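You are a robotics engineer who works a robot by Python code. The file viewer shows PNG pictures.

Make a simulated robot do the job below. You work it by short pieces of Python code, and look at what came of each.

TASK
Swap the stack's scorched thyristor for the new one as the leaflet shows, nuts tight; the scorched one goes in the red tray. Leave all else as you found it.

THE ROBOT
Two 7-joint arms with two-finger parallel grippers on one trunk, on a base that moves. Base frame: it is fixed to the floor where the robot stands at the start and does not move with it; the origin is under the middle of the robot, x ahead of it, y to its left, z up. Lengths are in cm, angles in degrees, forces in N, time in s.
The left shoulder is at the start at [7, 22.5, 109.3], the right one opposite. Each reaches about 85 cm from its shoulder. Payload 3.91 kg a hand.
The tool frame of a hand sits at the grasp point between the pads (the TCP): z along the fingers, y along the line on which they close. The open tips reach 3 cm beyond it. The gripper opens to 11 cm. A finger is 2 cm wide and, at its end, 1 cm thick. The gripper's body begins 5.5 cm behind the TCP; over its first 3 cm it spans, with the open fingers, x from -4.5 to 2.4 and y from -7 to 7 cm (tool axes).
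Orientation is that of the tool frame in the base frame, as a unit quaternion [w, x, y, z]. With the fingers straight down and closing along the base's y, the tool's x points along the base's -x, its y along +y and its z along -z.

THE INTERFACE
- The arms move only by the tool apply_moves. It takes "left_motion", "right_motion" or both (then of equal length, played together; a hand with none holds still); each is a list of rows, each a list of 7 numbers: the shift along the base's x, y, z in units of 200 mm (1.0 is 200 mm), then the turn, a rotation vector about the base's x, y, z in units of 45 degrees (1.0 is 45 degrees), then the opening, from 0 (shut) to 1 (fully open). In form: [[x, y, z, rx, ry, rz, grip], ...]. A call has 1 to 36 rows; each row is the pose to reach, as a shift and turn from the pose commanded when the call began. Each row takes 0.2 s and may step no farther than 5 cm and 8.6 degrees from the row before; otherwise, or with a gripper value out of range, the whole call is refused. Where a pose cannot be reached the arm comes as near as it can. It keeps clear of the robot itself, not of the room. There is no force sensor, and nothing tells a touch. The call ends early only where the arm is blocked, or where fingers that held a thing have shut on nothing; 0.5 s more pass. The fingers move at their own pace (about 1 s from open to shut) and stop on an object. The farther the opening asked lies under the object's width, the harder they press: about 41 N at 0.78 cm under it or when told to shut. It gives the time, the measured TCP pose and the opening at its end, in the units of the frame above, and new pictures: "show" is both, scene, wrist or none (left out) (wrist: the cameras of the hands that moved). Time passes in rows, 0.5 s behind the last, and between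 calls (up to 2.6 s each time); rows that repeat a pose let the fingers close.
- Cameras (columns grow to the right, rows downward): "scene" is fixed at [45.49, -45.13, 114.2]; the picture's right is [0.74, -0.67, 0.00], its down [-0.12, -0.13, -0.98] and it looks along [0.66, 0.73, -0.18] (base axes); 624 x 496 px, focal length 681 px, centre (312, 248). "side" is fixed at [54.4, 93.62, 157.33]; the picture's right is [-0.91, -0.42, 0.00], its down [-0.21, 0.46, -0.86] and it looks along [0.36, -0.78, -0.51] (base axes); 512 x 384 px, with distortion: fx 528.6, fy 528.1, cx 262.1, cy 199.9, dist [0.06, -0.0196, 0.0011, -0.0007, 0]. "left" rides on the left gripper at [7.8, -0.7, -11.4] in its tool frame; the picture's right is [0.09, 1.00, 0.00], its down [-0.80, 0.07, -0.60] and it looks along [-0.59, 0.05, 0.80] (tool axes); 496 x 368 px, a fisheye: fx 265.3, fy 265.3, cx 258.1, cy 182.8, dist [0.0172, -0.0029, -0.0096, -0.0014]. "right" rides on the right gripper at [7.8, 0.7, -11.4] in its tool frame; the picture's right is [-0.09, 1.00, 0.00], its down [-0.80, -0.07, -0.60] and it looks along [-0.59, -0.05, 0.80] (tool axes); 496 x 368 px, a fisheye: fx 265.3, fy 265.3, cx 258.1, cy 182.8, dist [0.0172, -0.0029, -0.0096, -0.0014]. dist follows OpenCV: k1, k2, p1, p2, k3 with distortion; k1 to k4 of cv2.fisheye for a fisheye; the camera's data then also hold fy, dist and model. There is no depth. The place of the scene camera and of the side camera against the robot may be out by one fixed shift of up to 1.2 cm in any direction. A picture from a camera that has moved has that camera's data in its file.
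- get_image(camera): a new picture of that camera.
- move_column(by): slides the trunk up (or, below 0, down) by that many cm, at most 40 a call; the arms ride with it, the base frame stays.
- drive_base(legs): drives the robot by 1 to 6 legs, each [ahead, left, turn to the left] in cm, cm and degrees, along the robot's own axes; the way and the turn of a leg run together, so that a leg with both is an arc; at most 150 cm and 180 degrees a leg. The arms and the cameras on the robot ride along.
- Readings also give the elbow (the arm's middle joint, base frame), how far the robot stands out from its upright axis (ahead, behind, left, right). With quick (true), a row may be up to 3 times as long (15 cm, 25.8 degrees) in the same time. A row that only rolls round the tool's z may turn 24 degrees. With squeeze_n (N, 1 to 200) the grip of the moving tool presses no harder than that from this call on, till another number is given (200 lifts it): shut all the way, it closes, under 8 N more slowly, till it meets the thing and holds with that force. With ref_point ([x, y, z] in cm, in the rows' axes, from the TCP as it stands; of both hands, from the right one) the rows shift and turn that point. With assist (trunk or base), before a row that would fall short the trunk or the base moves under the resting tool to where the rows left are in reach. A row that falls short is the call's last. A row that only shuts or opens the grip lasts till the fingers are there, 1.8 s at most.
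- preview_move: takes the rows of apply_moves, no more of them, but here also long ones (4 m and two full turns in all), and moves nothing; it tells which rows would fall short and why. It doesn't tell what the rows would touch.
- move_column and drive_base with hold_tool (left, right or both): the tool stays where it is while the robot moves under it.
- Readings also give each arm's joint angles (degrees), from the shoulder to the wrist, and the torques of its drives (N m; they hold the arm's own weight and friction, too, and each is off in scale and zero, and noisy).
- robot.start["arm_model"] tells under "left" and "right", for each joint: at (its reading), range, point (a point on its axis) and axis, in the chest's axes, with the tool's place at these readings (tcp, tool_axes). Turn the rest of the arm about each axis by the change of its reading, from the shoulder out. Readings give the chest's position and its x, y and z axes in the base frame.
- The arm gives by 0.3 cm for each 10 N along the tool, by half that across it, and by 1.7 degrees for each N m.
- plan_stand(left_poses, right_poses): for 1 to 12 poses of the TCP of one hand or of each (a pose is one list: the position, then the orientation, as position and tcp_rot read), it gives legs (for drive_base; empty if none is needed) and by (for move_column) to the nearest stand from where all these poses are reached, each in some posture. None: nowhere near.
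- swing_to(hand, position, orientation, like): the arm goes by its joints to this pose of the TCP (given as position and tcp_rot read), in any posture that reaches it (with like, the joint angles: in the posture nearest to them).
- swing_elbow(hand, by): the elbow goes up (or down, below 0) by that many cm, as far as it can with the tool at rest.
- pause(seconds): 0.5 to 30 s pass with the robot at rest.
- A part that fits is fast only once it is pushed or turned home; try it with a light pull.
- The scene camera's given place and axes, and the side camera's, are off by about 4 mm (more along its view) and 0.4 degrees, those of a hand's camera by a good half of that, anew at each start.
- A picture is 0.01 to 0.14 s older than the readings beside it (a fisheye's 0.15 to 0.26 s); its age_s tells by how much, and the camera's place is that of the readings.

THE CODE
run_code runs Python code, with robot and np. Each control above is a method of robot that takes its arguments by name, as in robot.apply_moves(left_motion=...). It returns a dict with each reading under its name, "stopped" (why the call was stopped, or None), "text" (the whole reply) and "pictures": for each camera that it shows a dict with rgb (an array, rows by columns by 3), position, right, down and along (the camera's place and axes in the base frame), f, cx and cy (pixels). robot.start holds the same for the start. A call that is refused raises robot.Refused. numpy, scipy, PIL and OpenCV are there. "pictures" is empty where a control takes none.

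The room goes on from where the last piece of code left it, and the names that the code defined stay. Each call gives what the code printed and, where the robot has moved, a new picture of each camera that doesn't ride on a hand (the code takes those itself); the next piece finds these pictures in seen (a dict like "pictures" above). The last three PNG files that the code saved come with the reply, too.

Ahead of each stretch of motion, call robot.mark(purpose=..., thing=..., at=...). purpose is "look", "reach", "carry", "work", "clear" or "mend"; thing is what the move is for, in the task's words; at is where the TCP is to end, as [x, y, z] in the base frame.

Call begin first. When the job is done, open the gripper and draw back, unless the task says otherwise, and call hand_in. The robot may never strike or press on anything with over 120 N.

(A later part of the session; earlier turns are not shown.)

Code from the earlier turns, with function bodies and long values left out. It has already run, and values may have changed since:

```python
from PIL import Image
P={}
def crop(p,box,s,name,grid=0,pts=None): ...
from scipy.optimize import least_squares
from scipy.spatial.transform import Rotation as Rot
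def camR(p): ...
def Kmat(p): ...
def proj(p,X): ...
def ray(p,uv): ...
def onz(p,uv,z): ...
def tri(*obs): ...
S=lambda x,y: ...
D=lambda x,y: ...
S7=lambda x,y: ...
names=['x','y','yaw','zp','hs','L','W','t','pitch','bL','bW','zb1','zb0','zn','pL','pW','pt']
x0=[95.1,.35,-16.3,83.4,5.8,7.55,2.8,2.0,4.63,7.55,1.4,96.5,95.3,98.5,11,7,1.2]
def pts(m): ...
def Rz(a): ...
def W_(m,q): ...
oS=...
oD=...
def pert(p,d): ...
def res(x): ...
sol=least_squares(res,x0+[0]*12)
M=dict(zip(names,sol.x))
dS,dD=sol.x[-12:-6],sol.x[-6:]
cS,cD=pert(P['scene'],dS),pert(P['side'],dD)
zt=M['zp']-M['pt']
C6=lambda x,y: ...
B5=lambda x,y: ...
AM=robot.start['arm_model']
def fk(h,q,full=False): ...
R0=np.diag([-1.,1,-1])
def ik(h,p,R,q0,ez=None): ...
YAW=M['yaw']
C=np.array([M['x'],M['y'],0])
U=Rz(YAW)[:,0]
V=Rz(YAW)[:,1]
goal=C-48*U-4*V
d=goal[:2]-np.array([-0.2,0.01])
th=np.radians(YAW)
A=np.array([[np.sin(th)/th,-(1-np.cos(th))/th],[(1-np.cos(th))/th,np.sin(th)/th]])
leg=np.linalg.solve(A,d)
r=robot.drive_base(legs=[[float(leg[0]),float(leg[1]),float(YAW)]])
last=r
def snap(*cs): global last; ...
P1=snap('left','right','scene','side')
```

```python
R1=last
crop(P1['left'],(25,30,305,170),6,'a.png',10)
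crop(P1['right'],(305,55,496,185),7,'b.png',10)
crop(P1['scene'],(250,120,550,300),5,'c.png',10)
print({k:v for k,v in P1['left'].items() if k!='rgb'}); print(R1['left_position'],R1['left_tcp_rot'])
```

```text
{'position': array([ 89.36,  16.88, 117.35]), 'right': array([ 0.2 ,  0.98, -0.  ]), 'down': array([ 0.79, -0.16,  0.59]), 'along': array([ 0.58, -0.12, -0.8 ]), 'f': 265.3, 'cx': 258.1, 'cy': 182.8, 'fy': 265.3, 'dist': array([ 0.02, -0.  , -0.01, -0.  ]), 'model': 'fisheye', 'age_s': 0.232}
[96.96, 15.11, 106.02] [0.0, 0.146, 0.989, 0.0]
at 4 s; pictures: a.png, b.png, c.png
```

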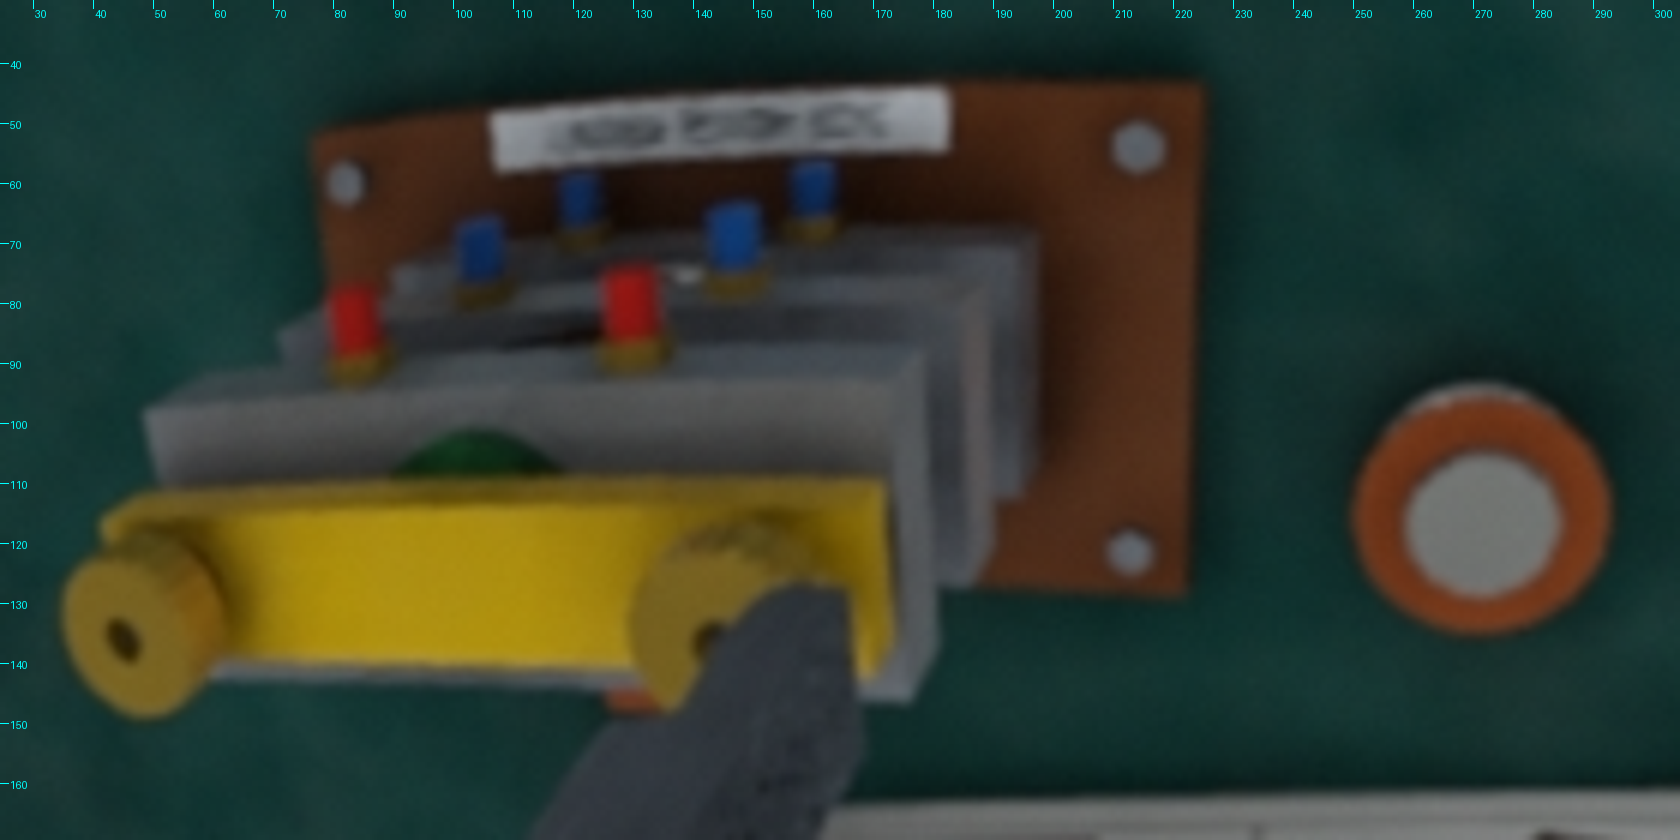

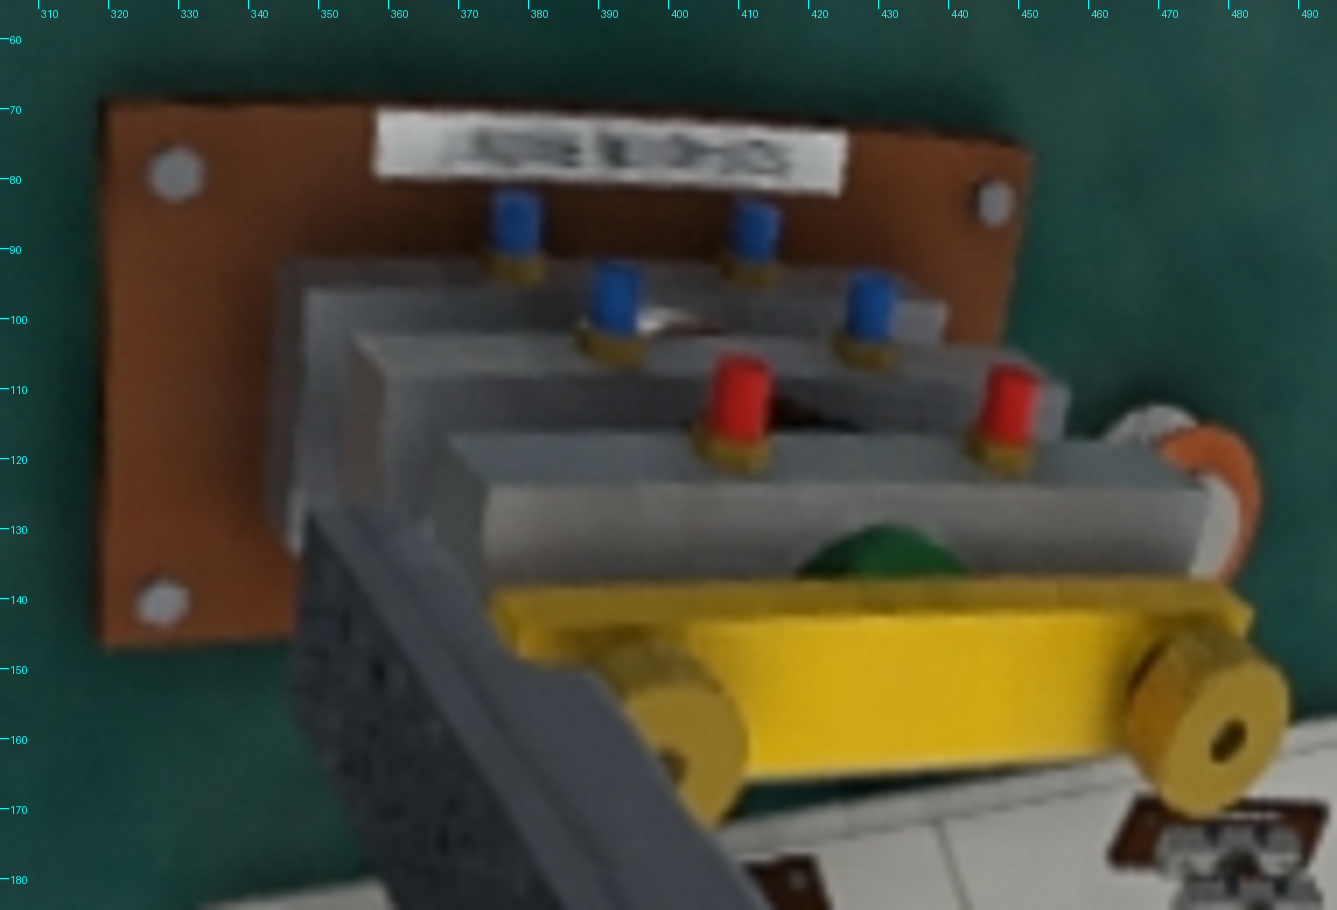

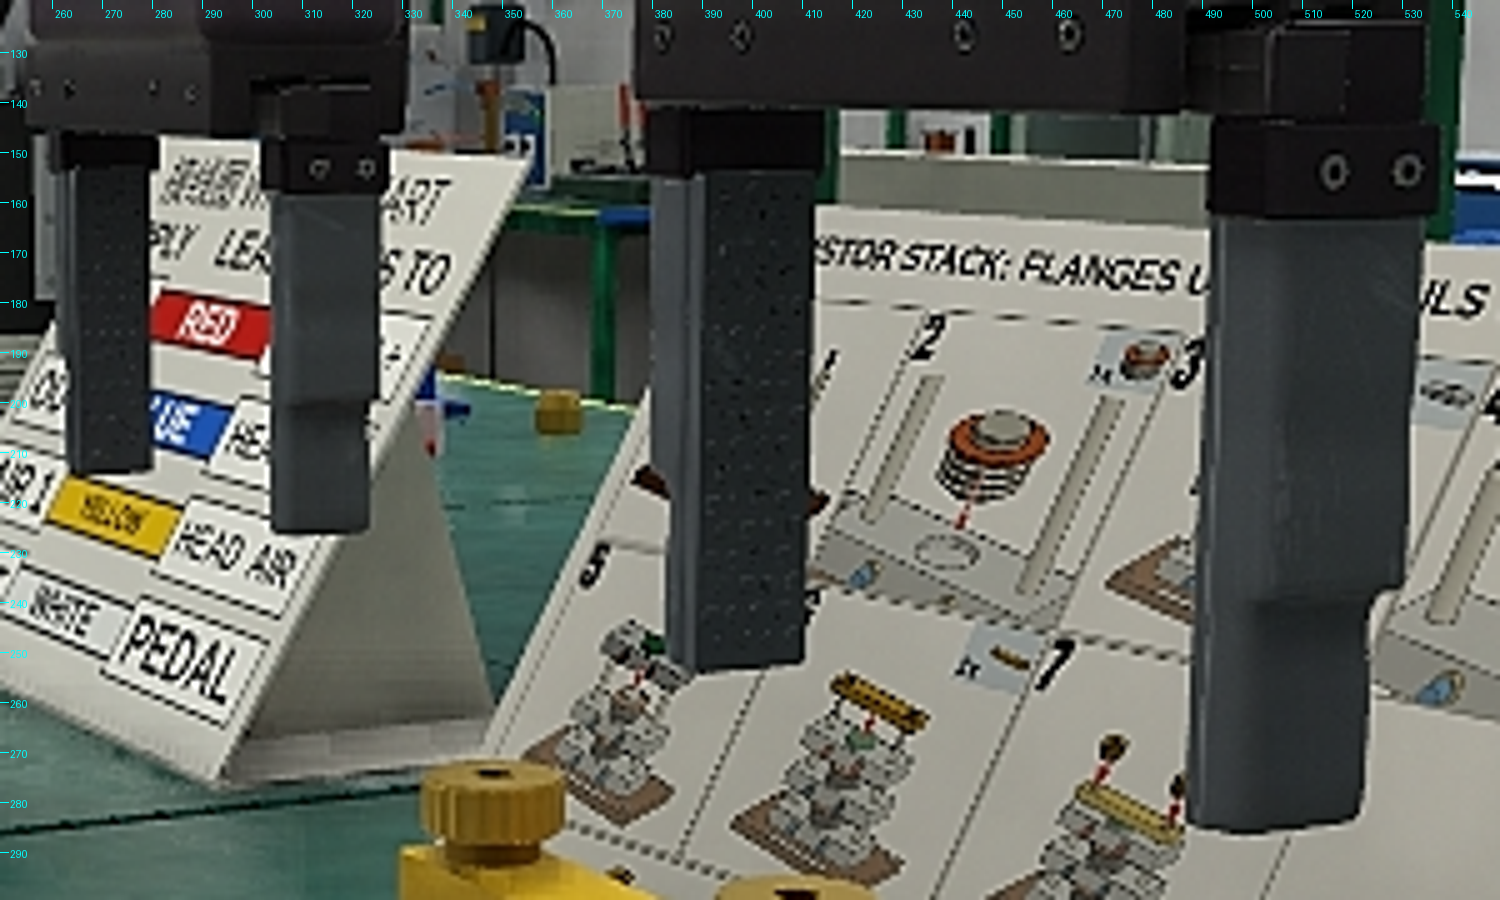

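```python
def cv(ox,oy,s): return lambda x,y:(ox+x/s-.5,oy+y/s-.5)
def toolpose(r,h):
    q=r[h+'_tcp_rot']; return np.array(r[h+'_position'],float),Rot.from_quat([q[1],q[2],q[3],q[0]]).as_matrix()
def pert_hand(p,d,Rt): return pert(p,np.r_[Rt@d[:3],Rt@d[3:6]])
L6=cv(25,30,6);R7=cv(305,55,7);S5=cv(250,120,5);R3=cv(70,100,3)
names+=['bx','by','bz','fw','tz']; 
_pts0=pts
def pts(m):
    Q=_pts0(m)
    Q.update(boltFL=(-m['bx'],m['by'],m['zp']+m['bz']),boltFR=(-m['bx'],-m['by'],m['zp']+m['bz']),boltBL=(m['bx'],m['by'],m['zp']+m['bz']),boltBR=(m['bx'],-m['by'],m['zp']+m['bz']))
    return Q
oS.update(boltFL=S(97,592),boltFR=S(461,903),boltBR=S(807,814)); oD.update(boltFL=D(585,846),boltFR=D(1015,545),boltBL=D(341,709))
oL={'nutR':L6(123,640),'nutL':L6(715,644),'boltFL':L6(1138,148),'boltFR':L6(343,185),'boltBL':L6(1130,554),'plFL':L6(1205,85),'plFR':L6(311,137),'plBL':L6(1188,597),'topFRt':L6(143,409),'topFLt':L6(889,380),'topFLb':L6(926,343),'topBLt':L6(912,702),'barFRt':L6(100,521),'barFLb':L6(887,480),'barBLt':L6(877,680),'botFLt':L6(1019,247),'botBLt':L6(1023,499),'midFRt':L6(276,336)}
oR={'nutL':R7(1228,740),'nutR':R7(666,770),'boltFR':R7(177,175),'boltFL':R7(997,203),'boltBR':R7(164,604),'plFR':R7(108,105),'plFL':R7(1032,150),'plBR':R7(103,648),'topFRt':R7(487,484),'topFRb':R7(447,434),'topFLt':R7(1210,484),'midFRt':R7(389,380),'midFRb':R7(354,334),'midFLt':R7(1071,387),'botFRt':R7(306,290),'botFLt':R7(948,303),'barFLt':R7(1254,609),'barFRb':R7(490,592)}
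# views: (camera, picture, readings, stack obs, finger obs[(hand,sx,sy,uv)])
views=[('scene',P1['scene'],R1,oS,[('right',1,1,S5(697,673)),('right',-1,1,S5(804,662)),('right',1,-1,S5(1185,822)),('left',1,1,S5(77,474)),('left',-1,1,S5(152,470)),('left',1,-1,S5(271,529))]),
('side',P1['side'],R1,oD,[]),
('left',P1['left'],R1,oL,[('left',1,-1,L6(846,588)),('left',-1,-1,L6(864,750)),('left',1,1,(346.5,142.5)),('left',-1,1,(339.5,164))]),
('right',P1['right'],R1,oR,[('right',1,-1,R3(288,127)),('right',-1,-1,R3(311,203)),('right',1,1,R7(307,510)),('right',-1,1,R7(292,700))])]
cams=['scene','side','left','right']
def bundle(verbose=True):
    global M,DC,cS,cD
    n=len(names)
    def unpack(x): return dict(zip(names,x)),{c:x[n+6*i:n+6*i+6].copy() for i,c in enumerate(cams)},x[n+24:n+27],x[n+27:].reshape(-1,6)
    def res(x,show=False):
        m,dc,sh,pv=unpack(x);Q=pts(m);r=list(sh/.6)+[(m['fw']-1)/.05,(m['tz']-3)/.1]
        for c in cams: r+=list(dc[c][:3]/(.3 if c in('scene','side') else .15))+list(dc[c][3:]/(.3 if c in('scene','side') else .2))
        for (c,p,rd,o,fo),e in zip(views,pv):
            r+=list(e[:3]/.05)+list(e[3:]/.1)
            if c in('scene','side'): pp=pert(p,dc[c]+np.r_[sh,0,0,0]); ps=pp
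            else: pp=pert_hand(p,dc[c],toolpose(rd,c)[1]); ps=pert(pp,e)
            a=[];b=[]
            if o: a=list(((proj(ps,W_(m,[Q[k] for k in o]))-np.array(list(o.values())))/.5).ravel())
            for h,sx,sy,uv in fo:
                T,Rt=toolpose(rd,h); X=T+Rt@np.array([sx*m['fw'],sy*rd[h+'_grip_width']/2,m['tz']])
                b+=list((proj(pp,X)[0]-uv)/1.0)
            if show: print(c,np.std(a)*.5 if a else '',np.round(b,1))
            r+=a+b
        return np.array(r)
    init={**dict(bx=4.8,by=9.8,bz=.4,fw=1,tz=3),**M}
    s=least_squares(res,[init[k] for k in names]+[0]*(27+6*len(views)),loss='soft_l1',f_scale=2)
    M,DC,sh,pv=unpack(s.x)
    for c in('scene','side'): DC[c][:3]+=sh
    cS,cD=pert(P['scene'],DC['scene']),pert(P['side'],DC['side'])
    if verbose:
        res(s.x,True); print({k:float(round(v,2)) for k,v in M.items()}); print(DC,sh)
        print('sd',np.sqrt(np.diag(np.linalg.inv(s.jac.T@s.jac)))[:4])
bundle()
print(W_(M,pts(M)['nutL']),W_(M,pts(M)['nutR']))
cL=pert_hand(P1['left'],DC['left'],toolpose(R1,'left')[1]);cR=pert_hand(P1['right'],DC['right'],toolpose(R1,'right')[1])
print('new',tri((cL,L6(1483,525)),(cD,D(180,829))))
```

```text
scene 0.2688782588181576 [ 0.8 -0.2  0.2  0.1 -0.7 -0.8  1.  -0.2  0.1 -0.3  0.  -0. ]
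side 0.23856761818835356 []
left 0.30189448549067077 [ 0.5 -0.1  0.2 -0.4 -0.3 -1.5 -0.5  2.2]
right 0.31347973681770325 [ 1.2  0.   1.1 -0.1 -1.  -0.2 -1.3 -0.5]
{'x': 94.96, 'y': -0.12, 'yaw': -16.76, 'zp': 83.22, 'hs': 5.76, 'L': 7.51, 'W': 2.79, 't': 2.01, 'pitch': 4.61, 'bL': 7.53, 'bW': 1.39, 'zb1': 96.26, 'zb0': 95.07, 'zn': 98.13, 'pL': 10.96, 'pW': 5.95, 'pt': 1.08, 'bx': 4.7, 'by': 9.72, 'bz': 0.43, 'fw': 0.94, 'tz': 2.85}
{'scene': array([ 0.22,  0.51, -0.71,  0.27, -0.06, -0.51]), 'side': array([-0.11, -0.03, -0.53, -0.2 ,  0.14, -0.01]), 'left': array([-0.13, -0.04,  0.04, -0.08,  0.05,  0.15]), 'right': array([-0.14, -0.01,  0.26, -0.2 ,  0.08, -0.03])} [ 0.05  0.21 -0.56]
sd [0.06 0.05 0.11 0.13]
[96.62  5.4  98.13] [93.3  -5.64 98.13]
new (array([102.83,  15.86,  84.9 ]), [array([0.2, 0.4]), array([0.3, 0.1])])
at 4 s; pictures: none, as the robot has not moved
```

```python
Y0=-16.76; C0=np.array([94.96,-0.12,0])
def SF(u,v,z): return Rz(Y0)@np.array([u,v,z],float)+C0
def toSF(X): return (np.array(X,float)-C0)@Rz(Y0)
def yawof(Rt,near):
    A=Rt@R0.T; y=np.degrees(np.arctan2(A[1,0]-A[0,1],A[0,0]+A[1,1]))-Y0
    return y+360*np.round((near-y)/360)
CMD={}
for h in('left','right'):
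    T,Rt=toolpose(R1,h); CMD[h]=np.r_[toSF(T),yawof(Rt,0),11.0]
print(CMD)
# a state is [u,v,z,yaw,opening cm] in the stack's frame
def torows(h,states):
    c=CMD[h]; out=[]
    for s in states:
        d=Rz(Y0)@(np.array(s[:3])-c[:3])/20
        out.append([float(d[0]),float(d[1]),float(d[2]),0.,0.,float((s[3]-c[3])/45),float(np.clip(s[4]/11,0,1))])
    return out
def path(start,wps,vmax=3.0,wmax=8.2,blend=True,n=None):
    W=np.array([start]+list(wps),float)
    cost=np.array([max(np.linalg.norm(b[:3]-a[:3])/vmax,abs(b[3]-a[3])/wmax,1e-3) for a,b in zip(W,W[1:])])
    s=np.r_[0,np.cumsum(cost)]; tot=s[-1]
    N=n or int(np.ceil(tot+2))
    v=np.minimum(1,np.minimum(np.arange(1,N+1),np.arange(N,0,-1))/3.); t=np.cumsum(v)/v.sum()*tot
    return [np.array([np.interp(x,s,W[:,k]) for k in range(5)]) for x in t]
def report(r,hs=('left','right')):
    for h in hs:
        T,Rt=toolpose(r,h)
        print(h,'cmd',CMD[h],'meas',np.r_[toSF(T),yawof(Rt,CMD[h][3]),r[h+'_grip_width']],'tilt',np.degrees(Rt[:,2]@Rz(Y0))[:2],'\n   q',r[h+'_joint angles'],'tq',r[h+'_joint torques'])
    print('   t',r['time'],'chest',r['chest position'],'stopped',r['stopped'])
LOG=[]
def run(left=None,right=None,quiet=False,**kw):
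    global last
    st={h:list(s) for h,s in(('left',left),('right',right)) if s is not None}
    n=max(len(s) for s in st.values())
    for h in st: st[h]+=[st[h][-1]]*(n-len(st[h]))
    for i in range(0,n,36):
        r=robot.apply_moves(**{h+'_motion':torows(h,s[i:i+36]) for h,s in st.items()},**kw); last=r
        for h,s in st.items(): CMD[h]=np.array(s[i:i+36][-1],float)
        LOG.append(({h:CMD[h].copy() for h in CMD},r))
        if r['stopped']:
            print(r['text']); raise RuntimeError('stopped')
    if not quiet: report(r,st.keys())
    return r
def prev(h,states):
    r=robot.preview_move(**{h+'_motion':torows(h,states)}); print(r['text'])
def roll(start,yaw,dz=0,step=22):
    s=np.array(start,float); e=s.copy(); e[3]=yaw; e[2]+=dz
    return path(s,[e],wmax=step)
a=path(CMD['left'],[[0,5.76,102.5,-70,5.0]]); a+=roll(a[-1],-310)
print(len(a)); prev('left',a)
```

```text
{'left': array([ -2.48,  15.16, 106.02,  -0.04,  11.  ]), 'right': array([ -6.27, -19.33, 107.04,  -0.04,  11.  ])}
24
every row is in reach
at 4 s; pictures: scene, side
```

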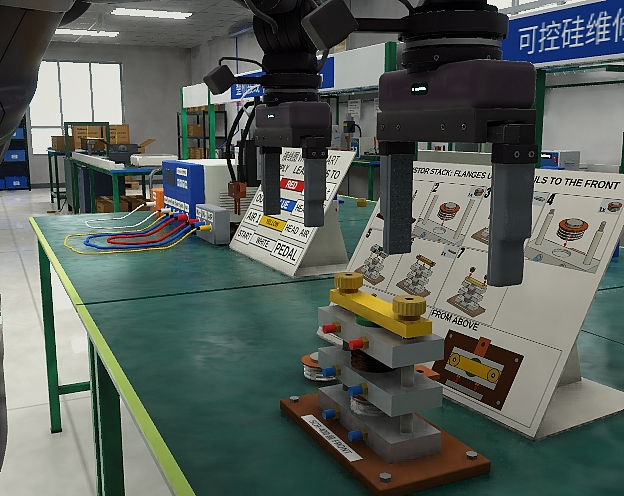

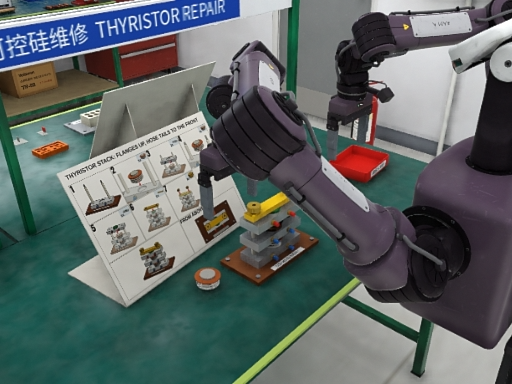

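```python
robot.mark(purpose='reach',thing='left nut',at=list(SF(0,5.76,99.65)))
a=path(CMD['left'],[[0,5.76,102.5,-70,5.0]]); a+=roll(a[-1],-240)
R2=run(left=a)
P2=snap('left','scene','right')
crop(P2['left'],(100,20,440,230),4,'a.png',10)
crop(P2['scene'],(295,200,455,350),7,'b.png',10)
```

```text
left cmd [   0.      5.76  102.5  -240.      5.  ] meas [  -0.07    5.86  102.34 -240.17    4.93] tilt [0.08 0.21] 
   q [144.9, 18.1, -127.9, 97.6, -67.6, 48.4, -78.6] tq [14.73, 0.95, 5.35, -5.48, 0.13, 0.12, -0.09]
   t 8.9 chest [48.41, 9.47, 109.15] stopped None
at 9 s; pictures: scene, side, a.png, b.png
```

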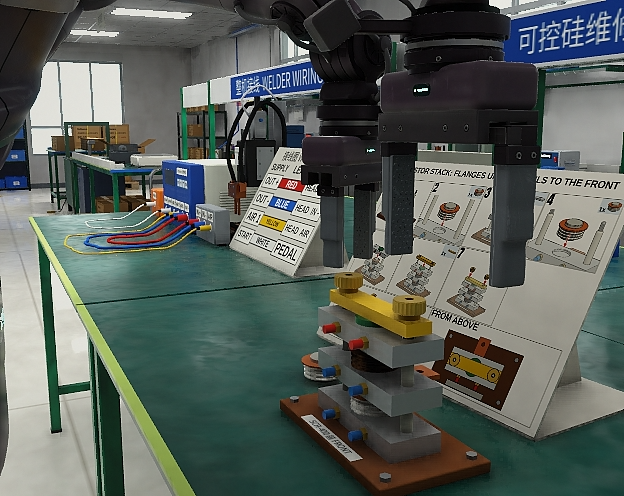

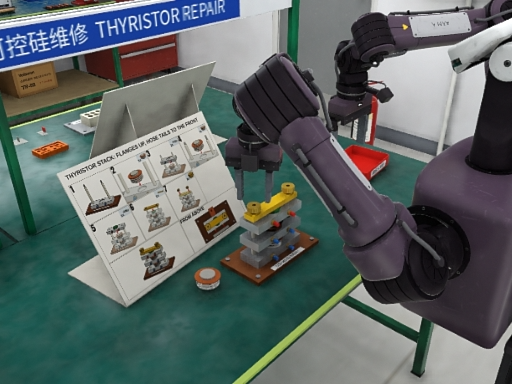

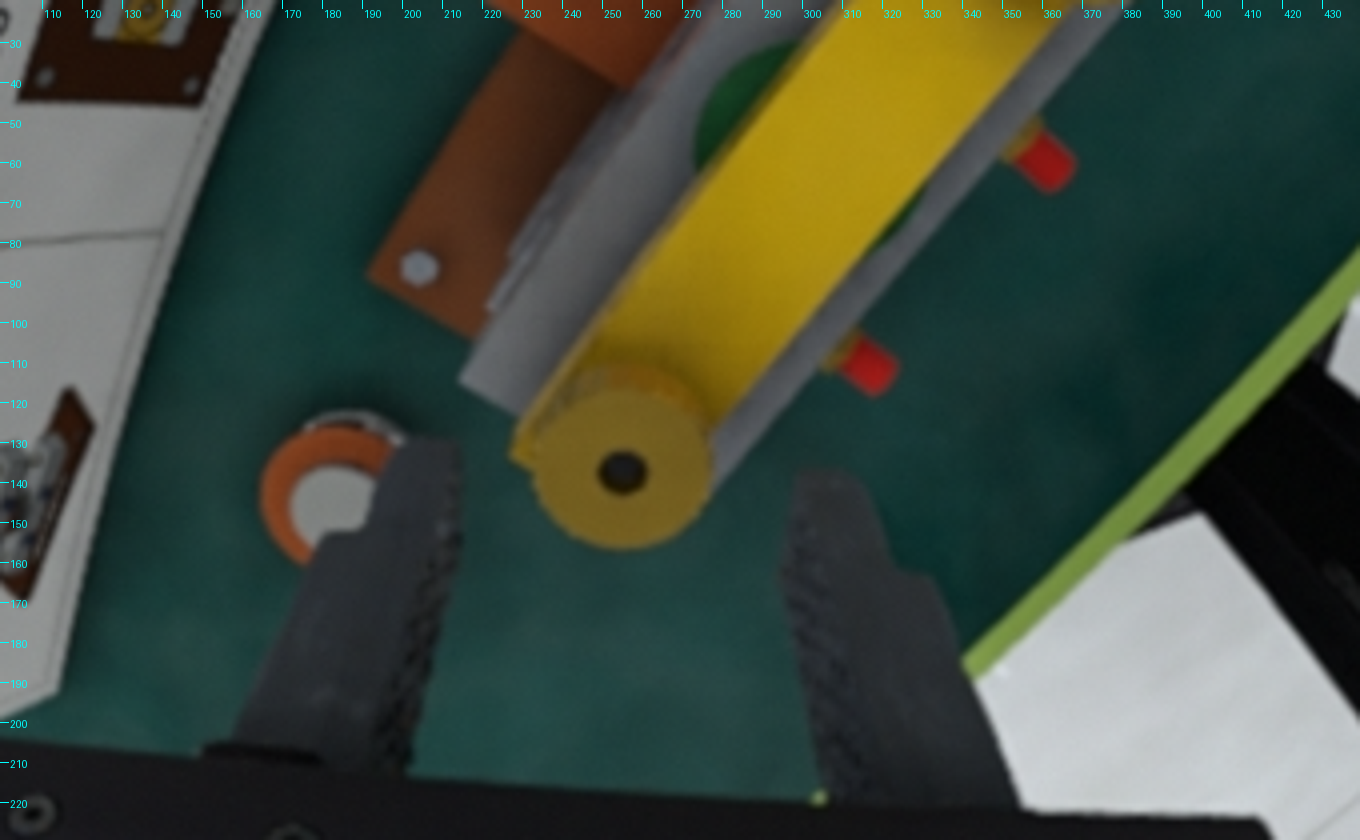

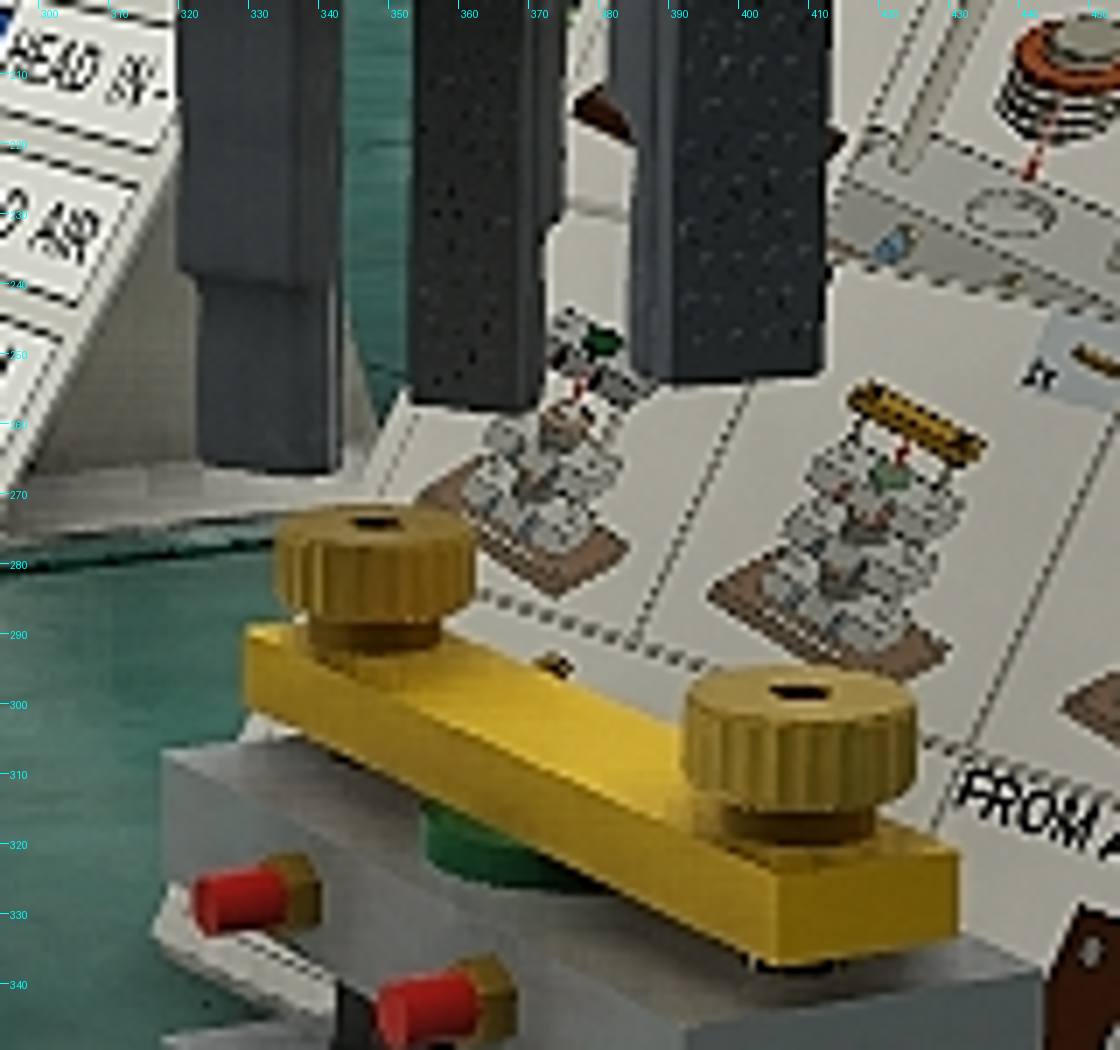

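```python
A4=cv(100,20,4);B7=cv(295,200,7)
views.append(('left',P2['left'],R2,{'nutL':A4(623,472),'topBLt':A4(457,381),'barBLt':A4(509,457),'plBL':A4(366,275),'boltBL':A4(419,268)},[('left',1,-1,A4(460,438)),('left',1,1,A4(795,468)),('left',-1,1,A4(778,567))]))
views.append(('scene',P2['scene'],R2,{},[('left',-1,-1,B7(409,403)),('left',1,-1,B7(505,412)),('left',1,1,B7(342,471)),('right',1,1,B7(672,384)),('right',-1,1,B7(824,374))]))
bundle()
def hc(p,r,h): return pert_hand(p,DC[h],toolpose(r,h)[1])
print(toSF(W_(M,pts(M)['nutL'])),toSF(W_(M,pts(M)['nutR'])),toSF(onz(hc(P2['left'],R2,'left'),A4(623,472),M['zn'])))
print(toSF(onz(hc(P2['left'],R2,'left'),A4(533,472),M['zn']))-toSF(onz(hc(P2['left'],R2,'left'),A4(714,472),M['zn'])))
```

```text
scene 0.27094797889515343 [ 1.5  0.1  1.   0.4  0.1 -0.4  1.8 -0.1  0.8 -0.2  0.8  0.1]
side 0.2409162308067293 []
left 0.32551081797981807 [-0.9  1.6 -1.2  1.  -2.3  0.2 -2.5  3.8]
right 0.3144183708460715 [ 1.1  0.   0.9 -0.1 -1.4 -0.1 -1.7 -0.4]
left 0.24477649566205623 [ 2.9 -1.3  1.2 -2.3  0.5 -0.9]
scene  [-0.4  0.4  0.6  0.9 -0.1  0.1 -1.1 -0.5 -2.  -1. ]
{'x': 94.97, 'y': 0.01, 'yaw': -16.69, 'zp': 83.18, 'hs': 5.8, 'L': 7.53, 'W': 2.79, 't': 2.01, 'pitch': 4.62, 'bL': 7.55, 'bW': 1.38, 'zb1': 96.25, 'zb0': 95.05, 'zn': 98.13, 'pL': 10.97, 'pW': 5.96, 'pt': 1.08, 'bx': 4.71, 'by': 9.73, 'bz': 0.44, 'fw': 0.94, 'tz': 2.85}
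{'scene': array([ 0.22,  0.51, -0.66,  0.27, -0.01, -0.45]), 'side': array([-0.16,  0.16, -0.45, -0.19,  0.17,  0.02]), 'left': array([ 0.  ,  0.06,  0.05, -0.05,  0.03,  0.05]), 'right': array([-0.12, -0.01,  0.24, -0.23,  0.08, -0.09])} [ 0.03  0.29 -0.49]
sd [0.04 0.04 0.1  0.12]
[-0.03  5.92 98.13] [-0.02 -5.67 98.13] [-0.08  6.13 98.13]
[2.45 1.71 0.  ]
at 9 s; pictures: none, as the robot has not moved
```

```python
a=path(CMD['left'],[[0,5.82,99.8,-320,4.4]])
r=run(left=a); Ropen=r
def grip(h,w,**kw):
    s=CMD[h].copy(); s[4]=w
    return run(**{h:[s]},**kw)
r=grip('left',0,squeeze_n=45); R3_=r
P3=snap('left','scene')
crop(P3['left'],(170,80,340,230),5,'a.png',10)
crop(P3['scene'],(295,230,455,350),7,'b.png',10)
```

```text
left cmd [   0.      5.82   99.8  -320.      4.4 ] meas [  -0.13    6.     99.75 -320.06    4.34] tilt [-0.11  0.2 ] 
   q [145.9, 17.1, -133.1, 101.2, -58.3, 47.3, -153.1] tq [13.98, 0.75, 5.01, -5.53, 0.04, 0.09, -0.05]
   t 11.9 chest [48.42, 9.46, 109.18] stopped None
left cmd [   0.      5.82   99.8  -320.      0.  ] meas [  -0.05    5.94   99.74 -320.06    2.75] tilt [-0.11  0.2 ] 
   q [145.8, 17.0, -133.1, 101.1, -58.3, 47.3, -153.1] tq [14.77, 1.44, 4.81, -5.58, -0.19, 0.12, -0.08]
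   t 12.9 chest [48.43, 9.43, 109.18] stopped None
at 13 s; pictures: scene, side, a.png, b.png
```

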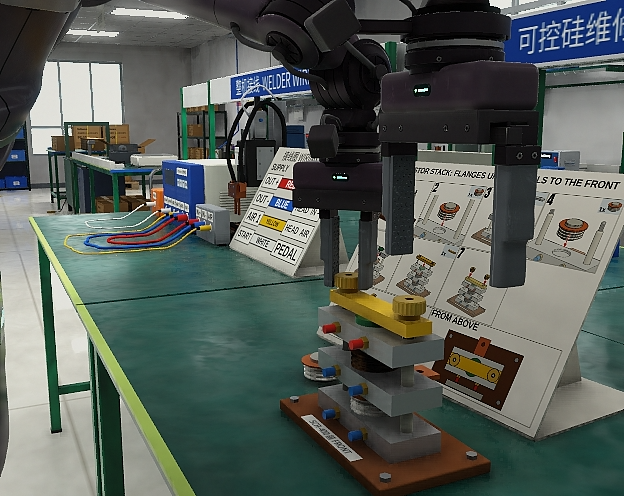

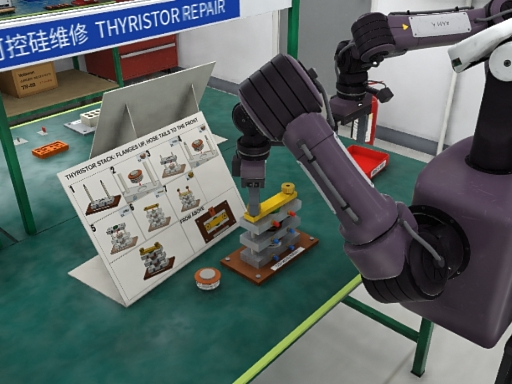

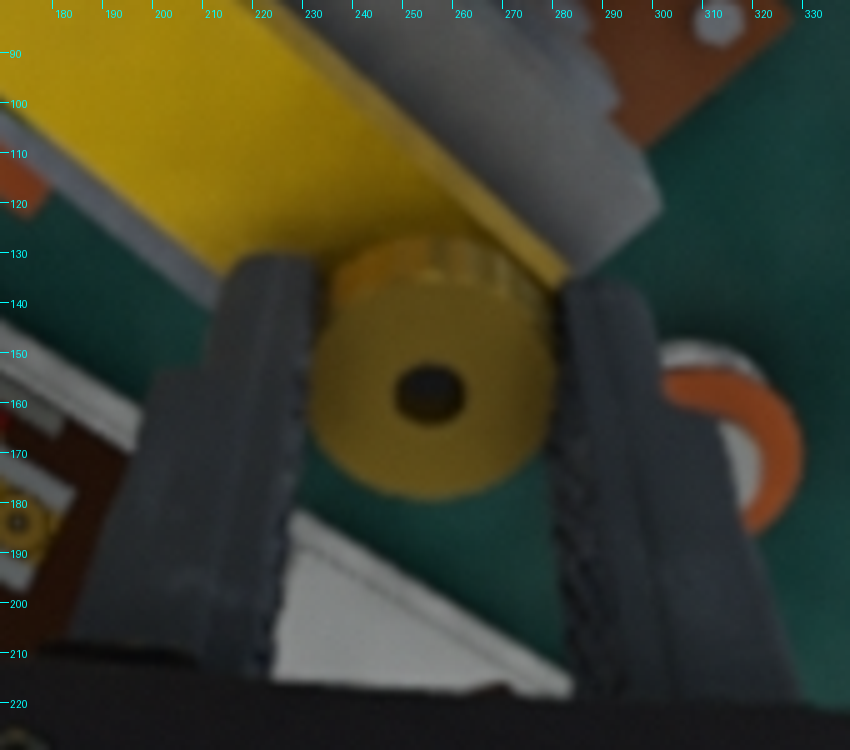

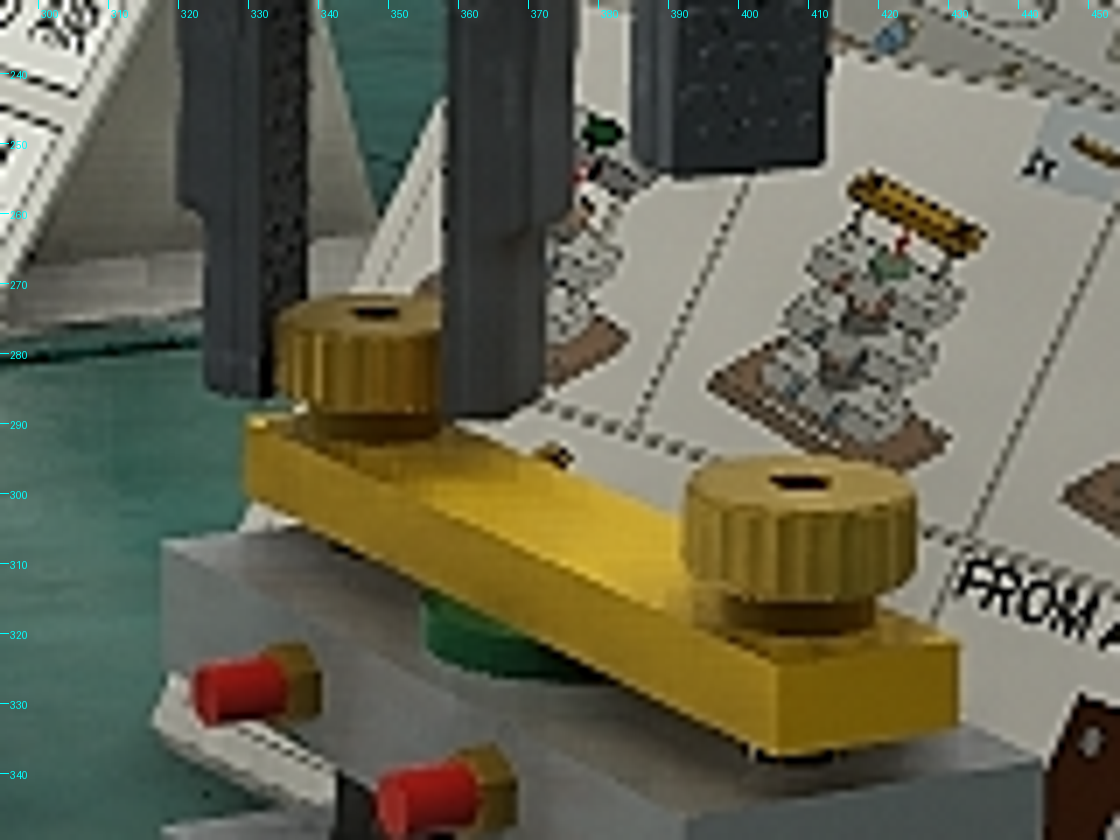

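```python
A5=cv(170,80,5)
def intool(p,r,h,uv,z):
    T,Rt=toolpose(r,h); return (onz(hc(p,r,h),uv,z)-T)@Rt
print(intool(P3['left'],R3_,'left',A5(430,394),M['zn']))
robot.mark(purpose='work',thing='left nut',at=list(SF(0,5.82,100)))
r=run(left=roll(CMD['left'],-305,step=8))
r=run(left=roll(CMD['left'],-140,step=18))
P4=snap('left','scene')
def strip(ps,box,s,name):
    ims=[crop(p,box,s,'tmp.jpg',10) for p in ps]
    Image.fromarray(np.hstack([np.array(i) for i in ims])).save(name)
strip([P3['left'],P4['left']],(200,100,320,210),6,'a.png')
strip([P3['scene'],P4['scene']],(315,250,385,310),10,'b.png')
```

```text
[-0.07 -0.09  1.61]
left cmd [   0.      5.82   99.8  -305.      0.  ] meas [  -0.04    5.93   99.74 -305.79    2.75] tilt [-0.09 -0.07] 
   q [144.3, 18.3, -130.8, 100.7, -61.3, 46.1, -140.1] tq [14.72, 2.32, 4.41, -5.45, -1.11, 0.16, 0.25]
   t 14.0 chest [48.27, 9.32, 109.22] stopped None
left cmd [   0.      5.82   99.8  -140.      0.  ] meas [  -0.06    5.97   99.74 -139.81    2.75] tilt [ 0.16 -0.05] 
   q [138.8, 21.1, -123.3, 98.8, -70.9, 41.8, 21.6] tq [14.37, 0.3, 6.12, -3.2, 0.01, 0.58, -0.04]
   t 16.7 chest [48.28, 9.41, 109.32] stopped None
at 17 s; pictures: scene, side, a.png, b.png
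```

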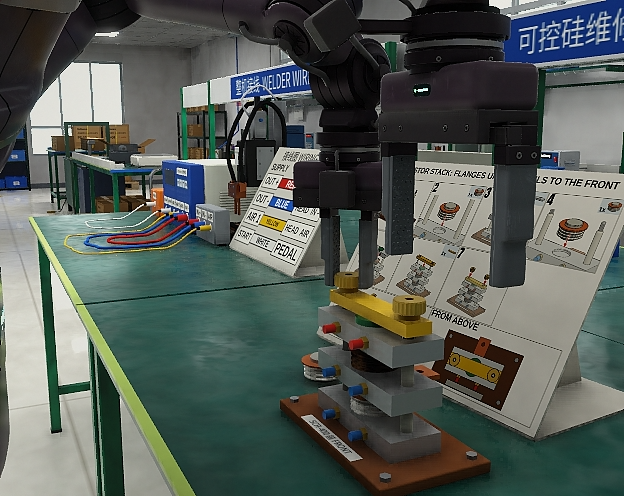

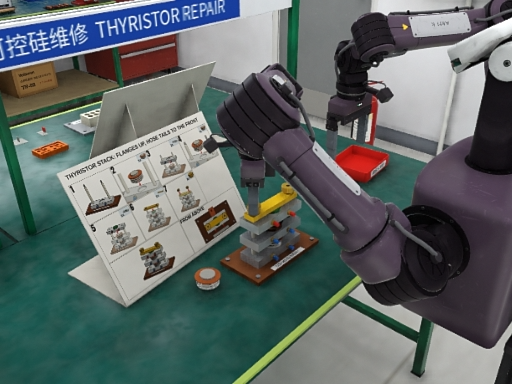

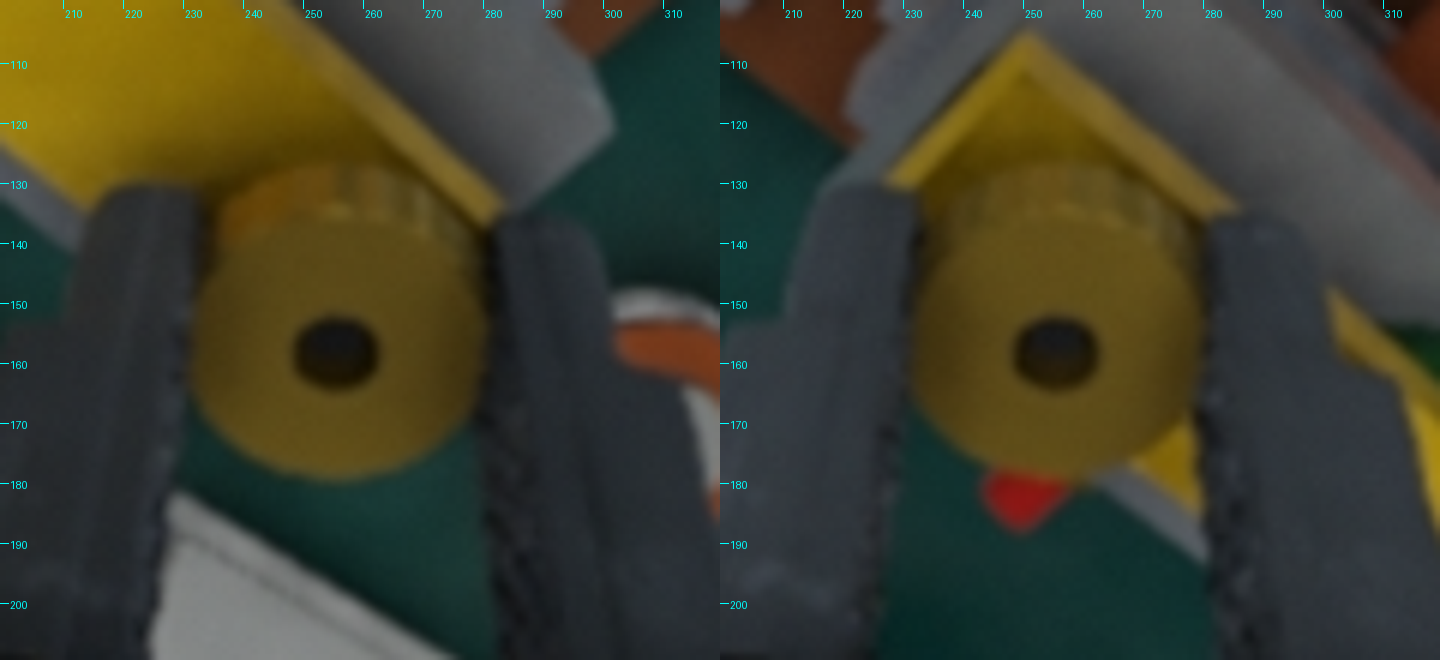

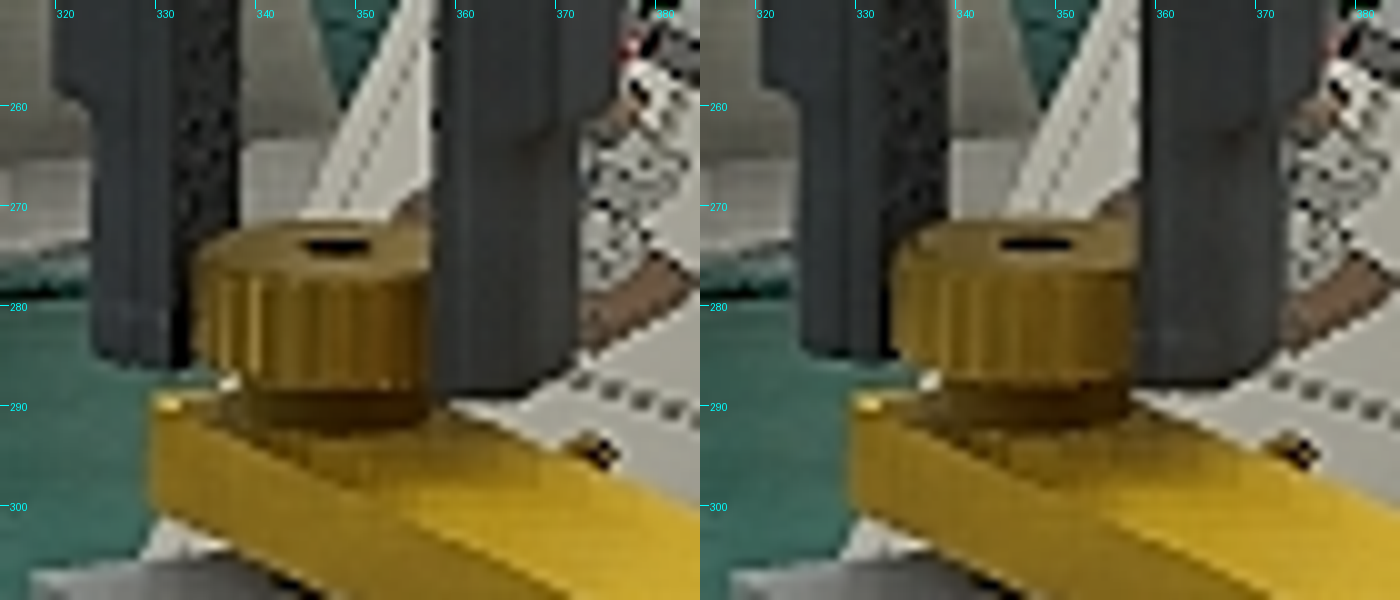

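```python
try:
    r=run(left=roll(CMD['left'],5,dz=0.25,step=20))
except robot.Refused as e:
    print('refused',e)
P5=snap('left','scene')
strip([P3['left'],P5['left']],(200,100,320,210),6,'a.png')
strip([P3['scene'],P5['scene']],(315,250,385,310),10,'b.png')
```

```text
left cmd [  0.     5.82 100.05   5.     0.  ] meas [-0.06  5.96 99.85  5.05  2.75] tilt [-0.13  0.09] 
   q [135.7, 22.4, -119.2, 97.7, -75.7, 39.9, 164.5] tq [16.88, 1.57, 7.2, -5.77, 0.09, -0.15, -0.1]
   t 19.0 chest [48.25, 9.41, 109.33] stopped None
at 19 s; pictures: scene, side, a.png, b.png
```

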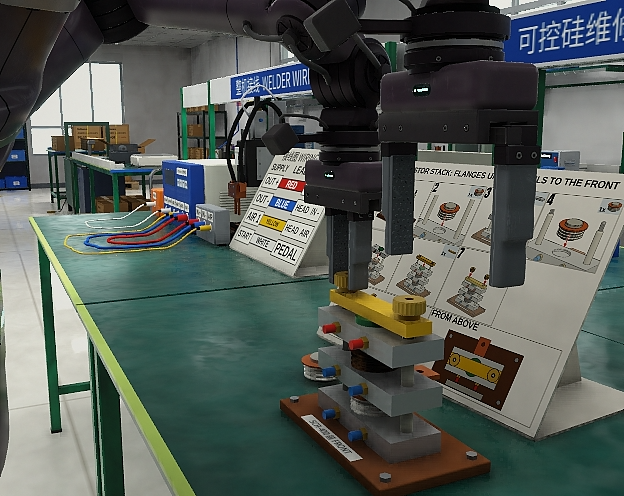

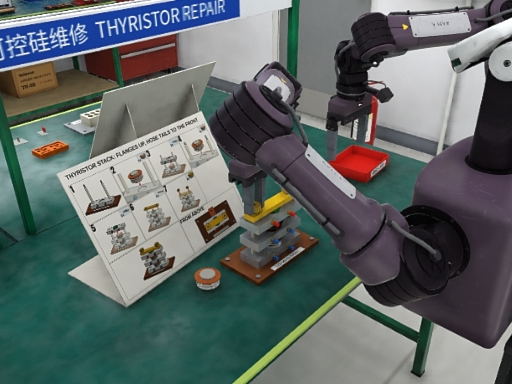

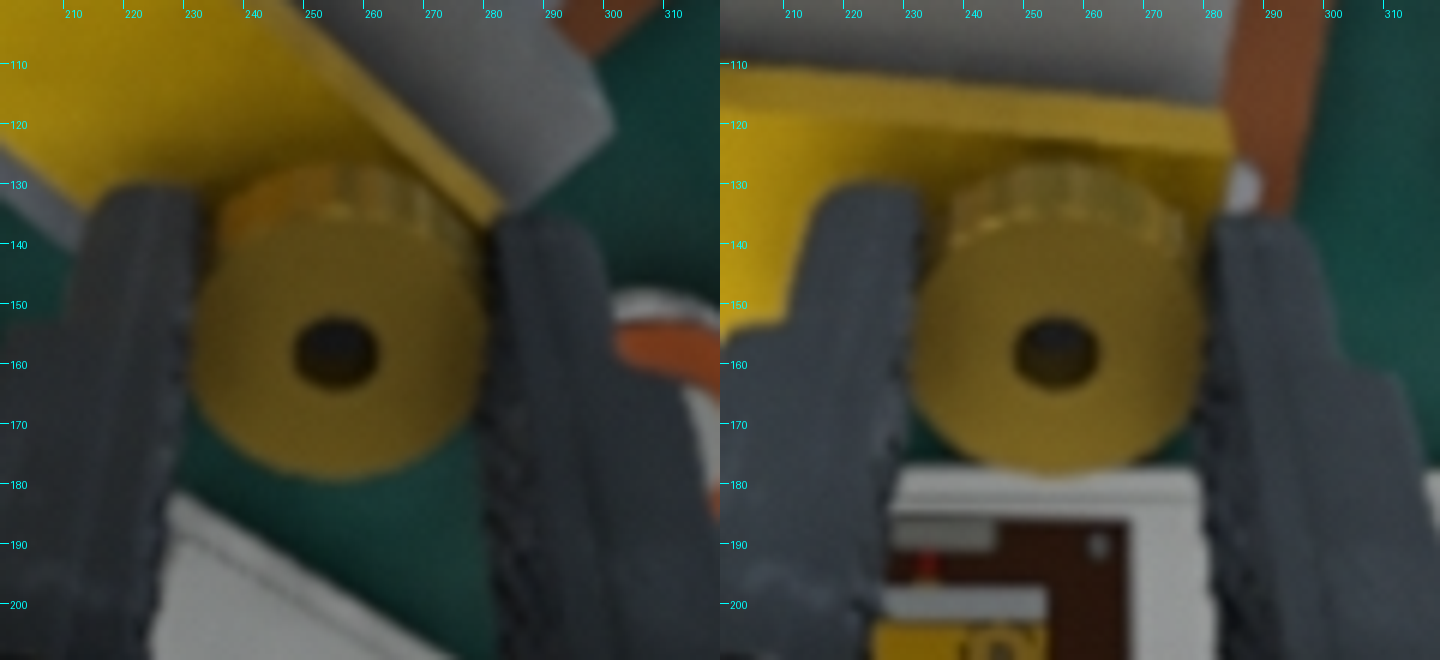

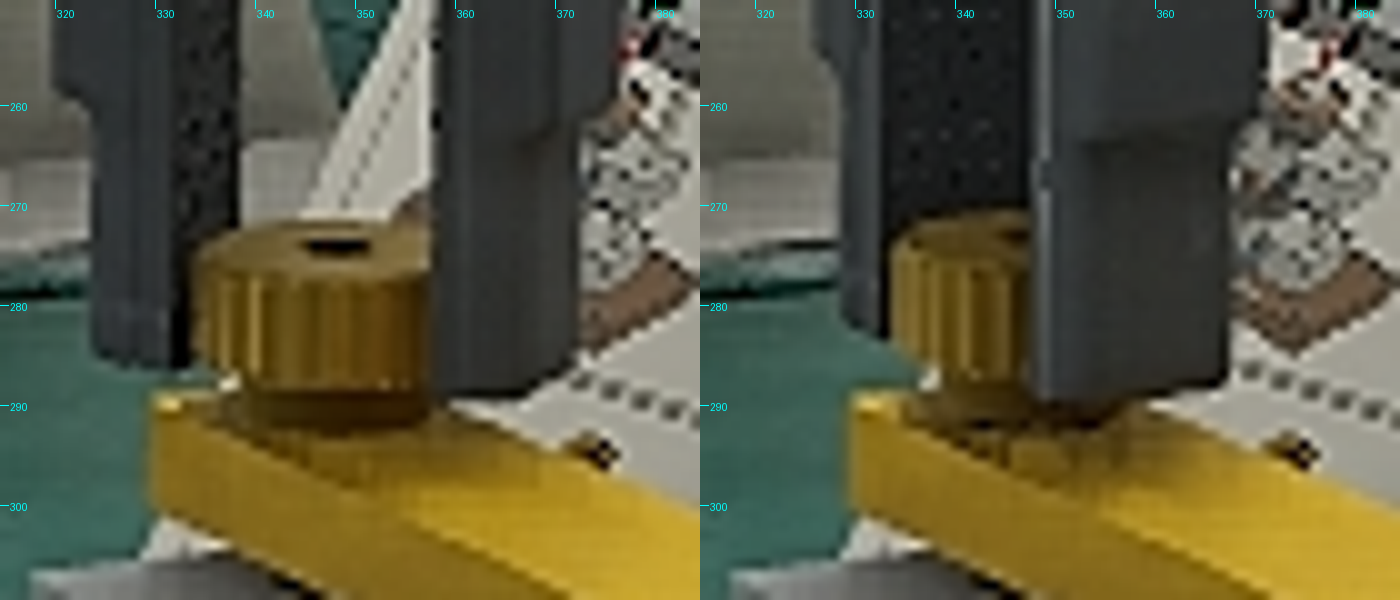

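```python
PITCH=0.125
def mz(r,h): return r[h+'_position'][2]
def stroke_out(h,y0,y1,zg,pull=0.3):
    grip(h,4.2,quiet=True)
    r0=run(**{h:roll(CMD[h],y0,dz=zg-CMD[h][2],step=23)},quiet=True)
    r1=grip(h,0,quiet=True)
    r2=run(**{h:roll(CMD[h],y1,dz=PITCH*(y1-y0)/360+pull,step=23)},quiet=True)
    print('open',toSF(r0[h+'_position']),r0[h+'_joint angles'][6],'grip',toSF(r1[h+'_position']),r1[h+'_grip_width'],r1[h+'_joint torques'][0])
    report(r2,[h]); print('rise',round(mz(r2,h)-mz(r1,h),2))
    return mz(r2,h)-mz(r1,h)
rise=stroke_out('left',-320,7,99.9)
P6=snap('left','scene')
strip([P3['left'],P6['left']],(200,100,320,210),6,'a.png')
strip([P3['scene'],P6['scene']],(315,250,385,310),10,'b.png')
```

```text
open [-0.15  5.83 99.82] -154.4 grip [-0.19  5.74 99.79] 2.77 13.92
left cmd [  0.     5.82 100.31   7.     0.  ] meas [-0.05  5.94 99.94  7.    2.76] tilt [-0.16  0.2 ] 
   q [136.7, 21.9, -120.3, 97.9, -74.5, 40.7, 167.1] tq [17.87, 1.63, 8.31, -5.86, 0.43, 0.03, -0.04]
   t 29.0 chest [48.32, 9.5, 109.33] stopped None
rise 0.15
at 29 s; pictures: scene, side, a.png, b.png
```

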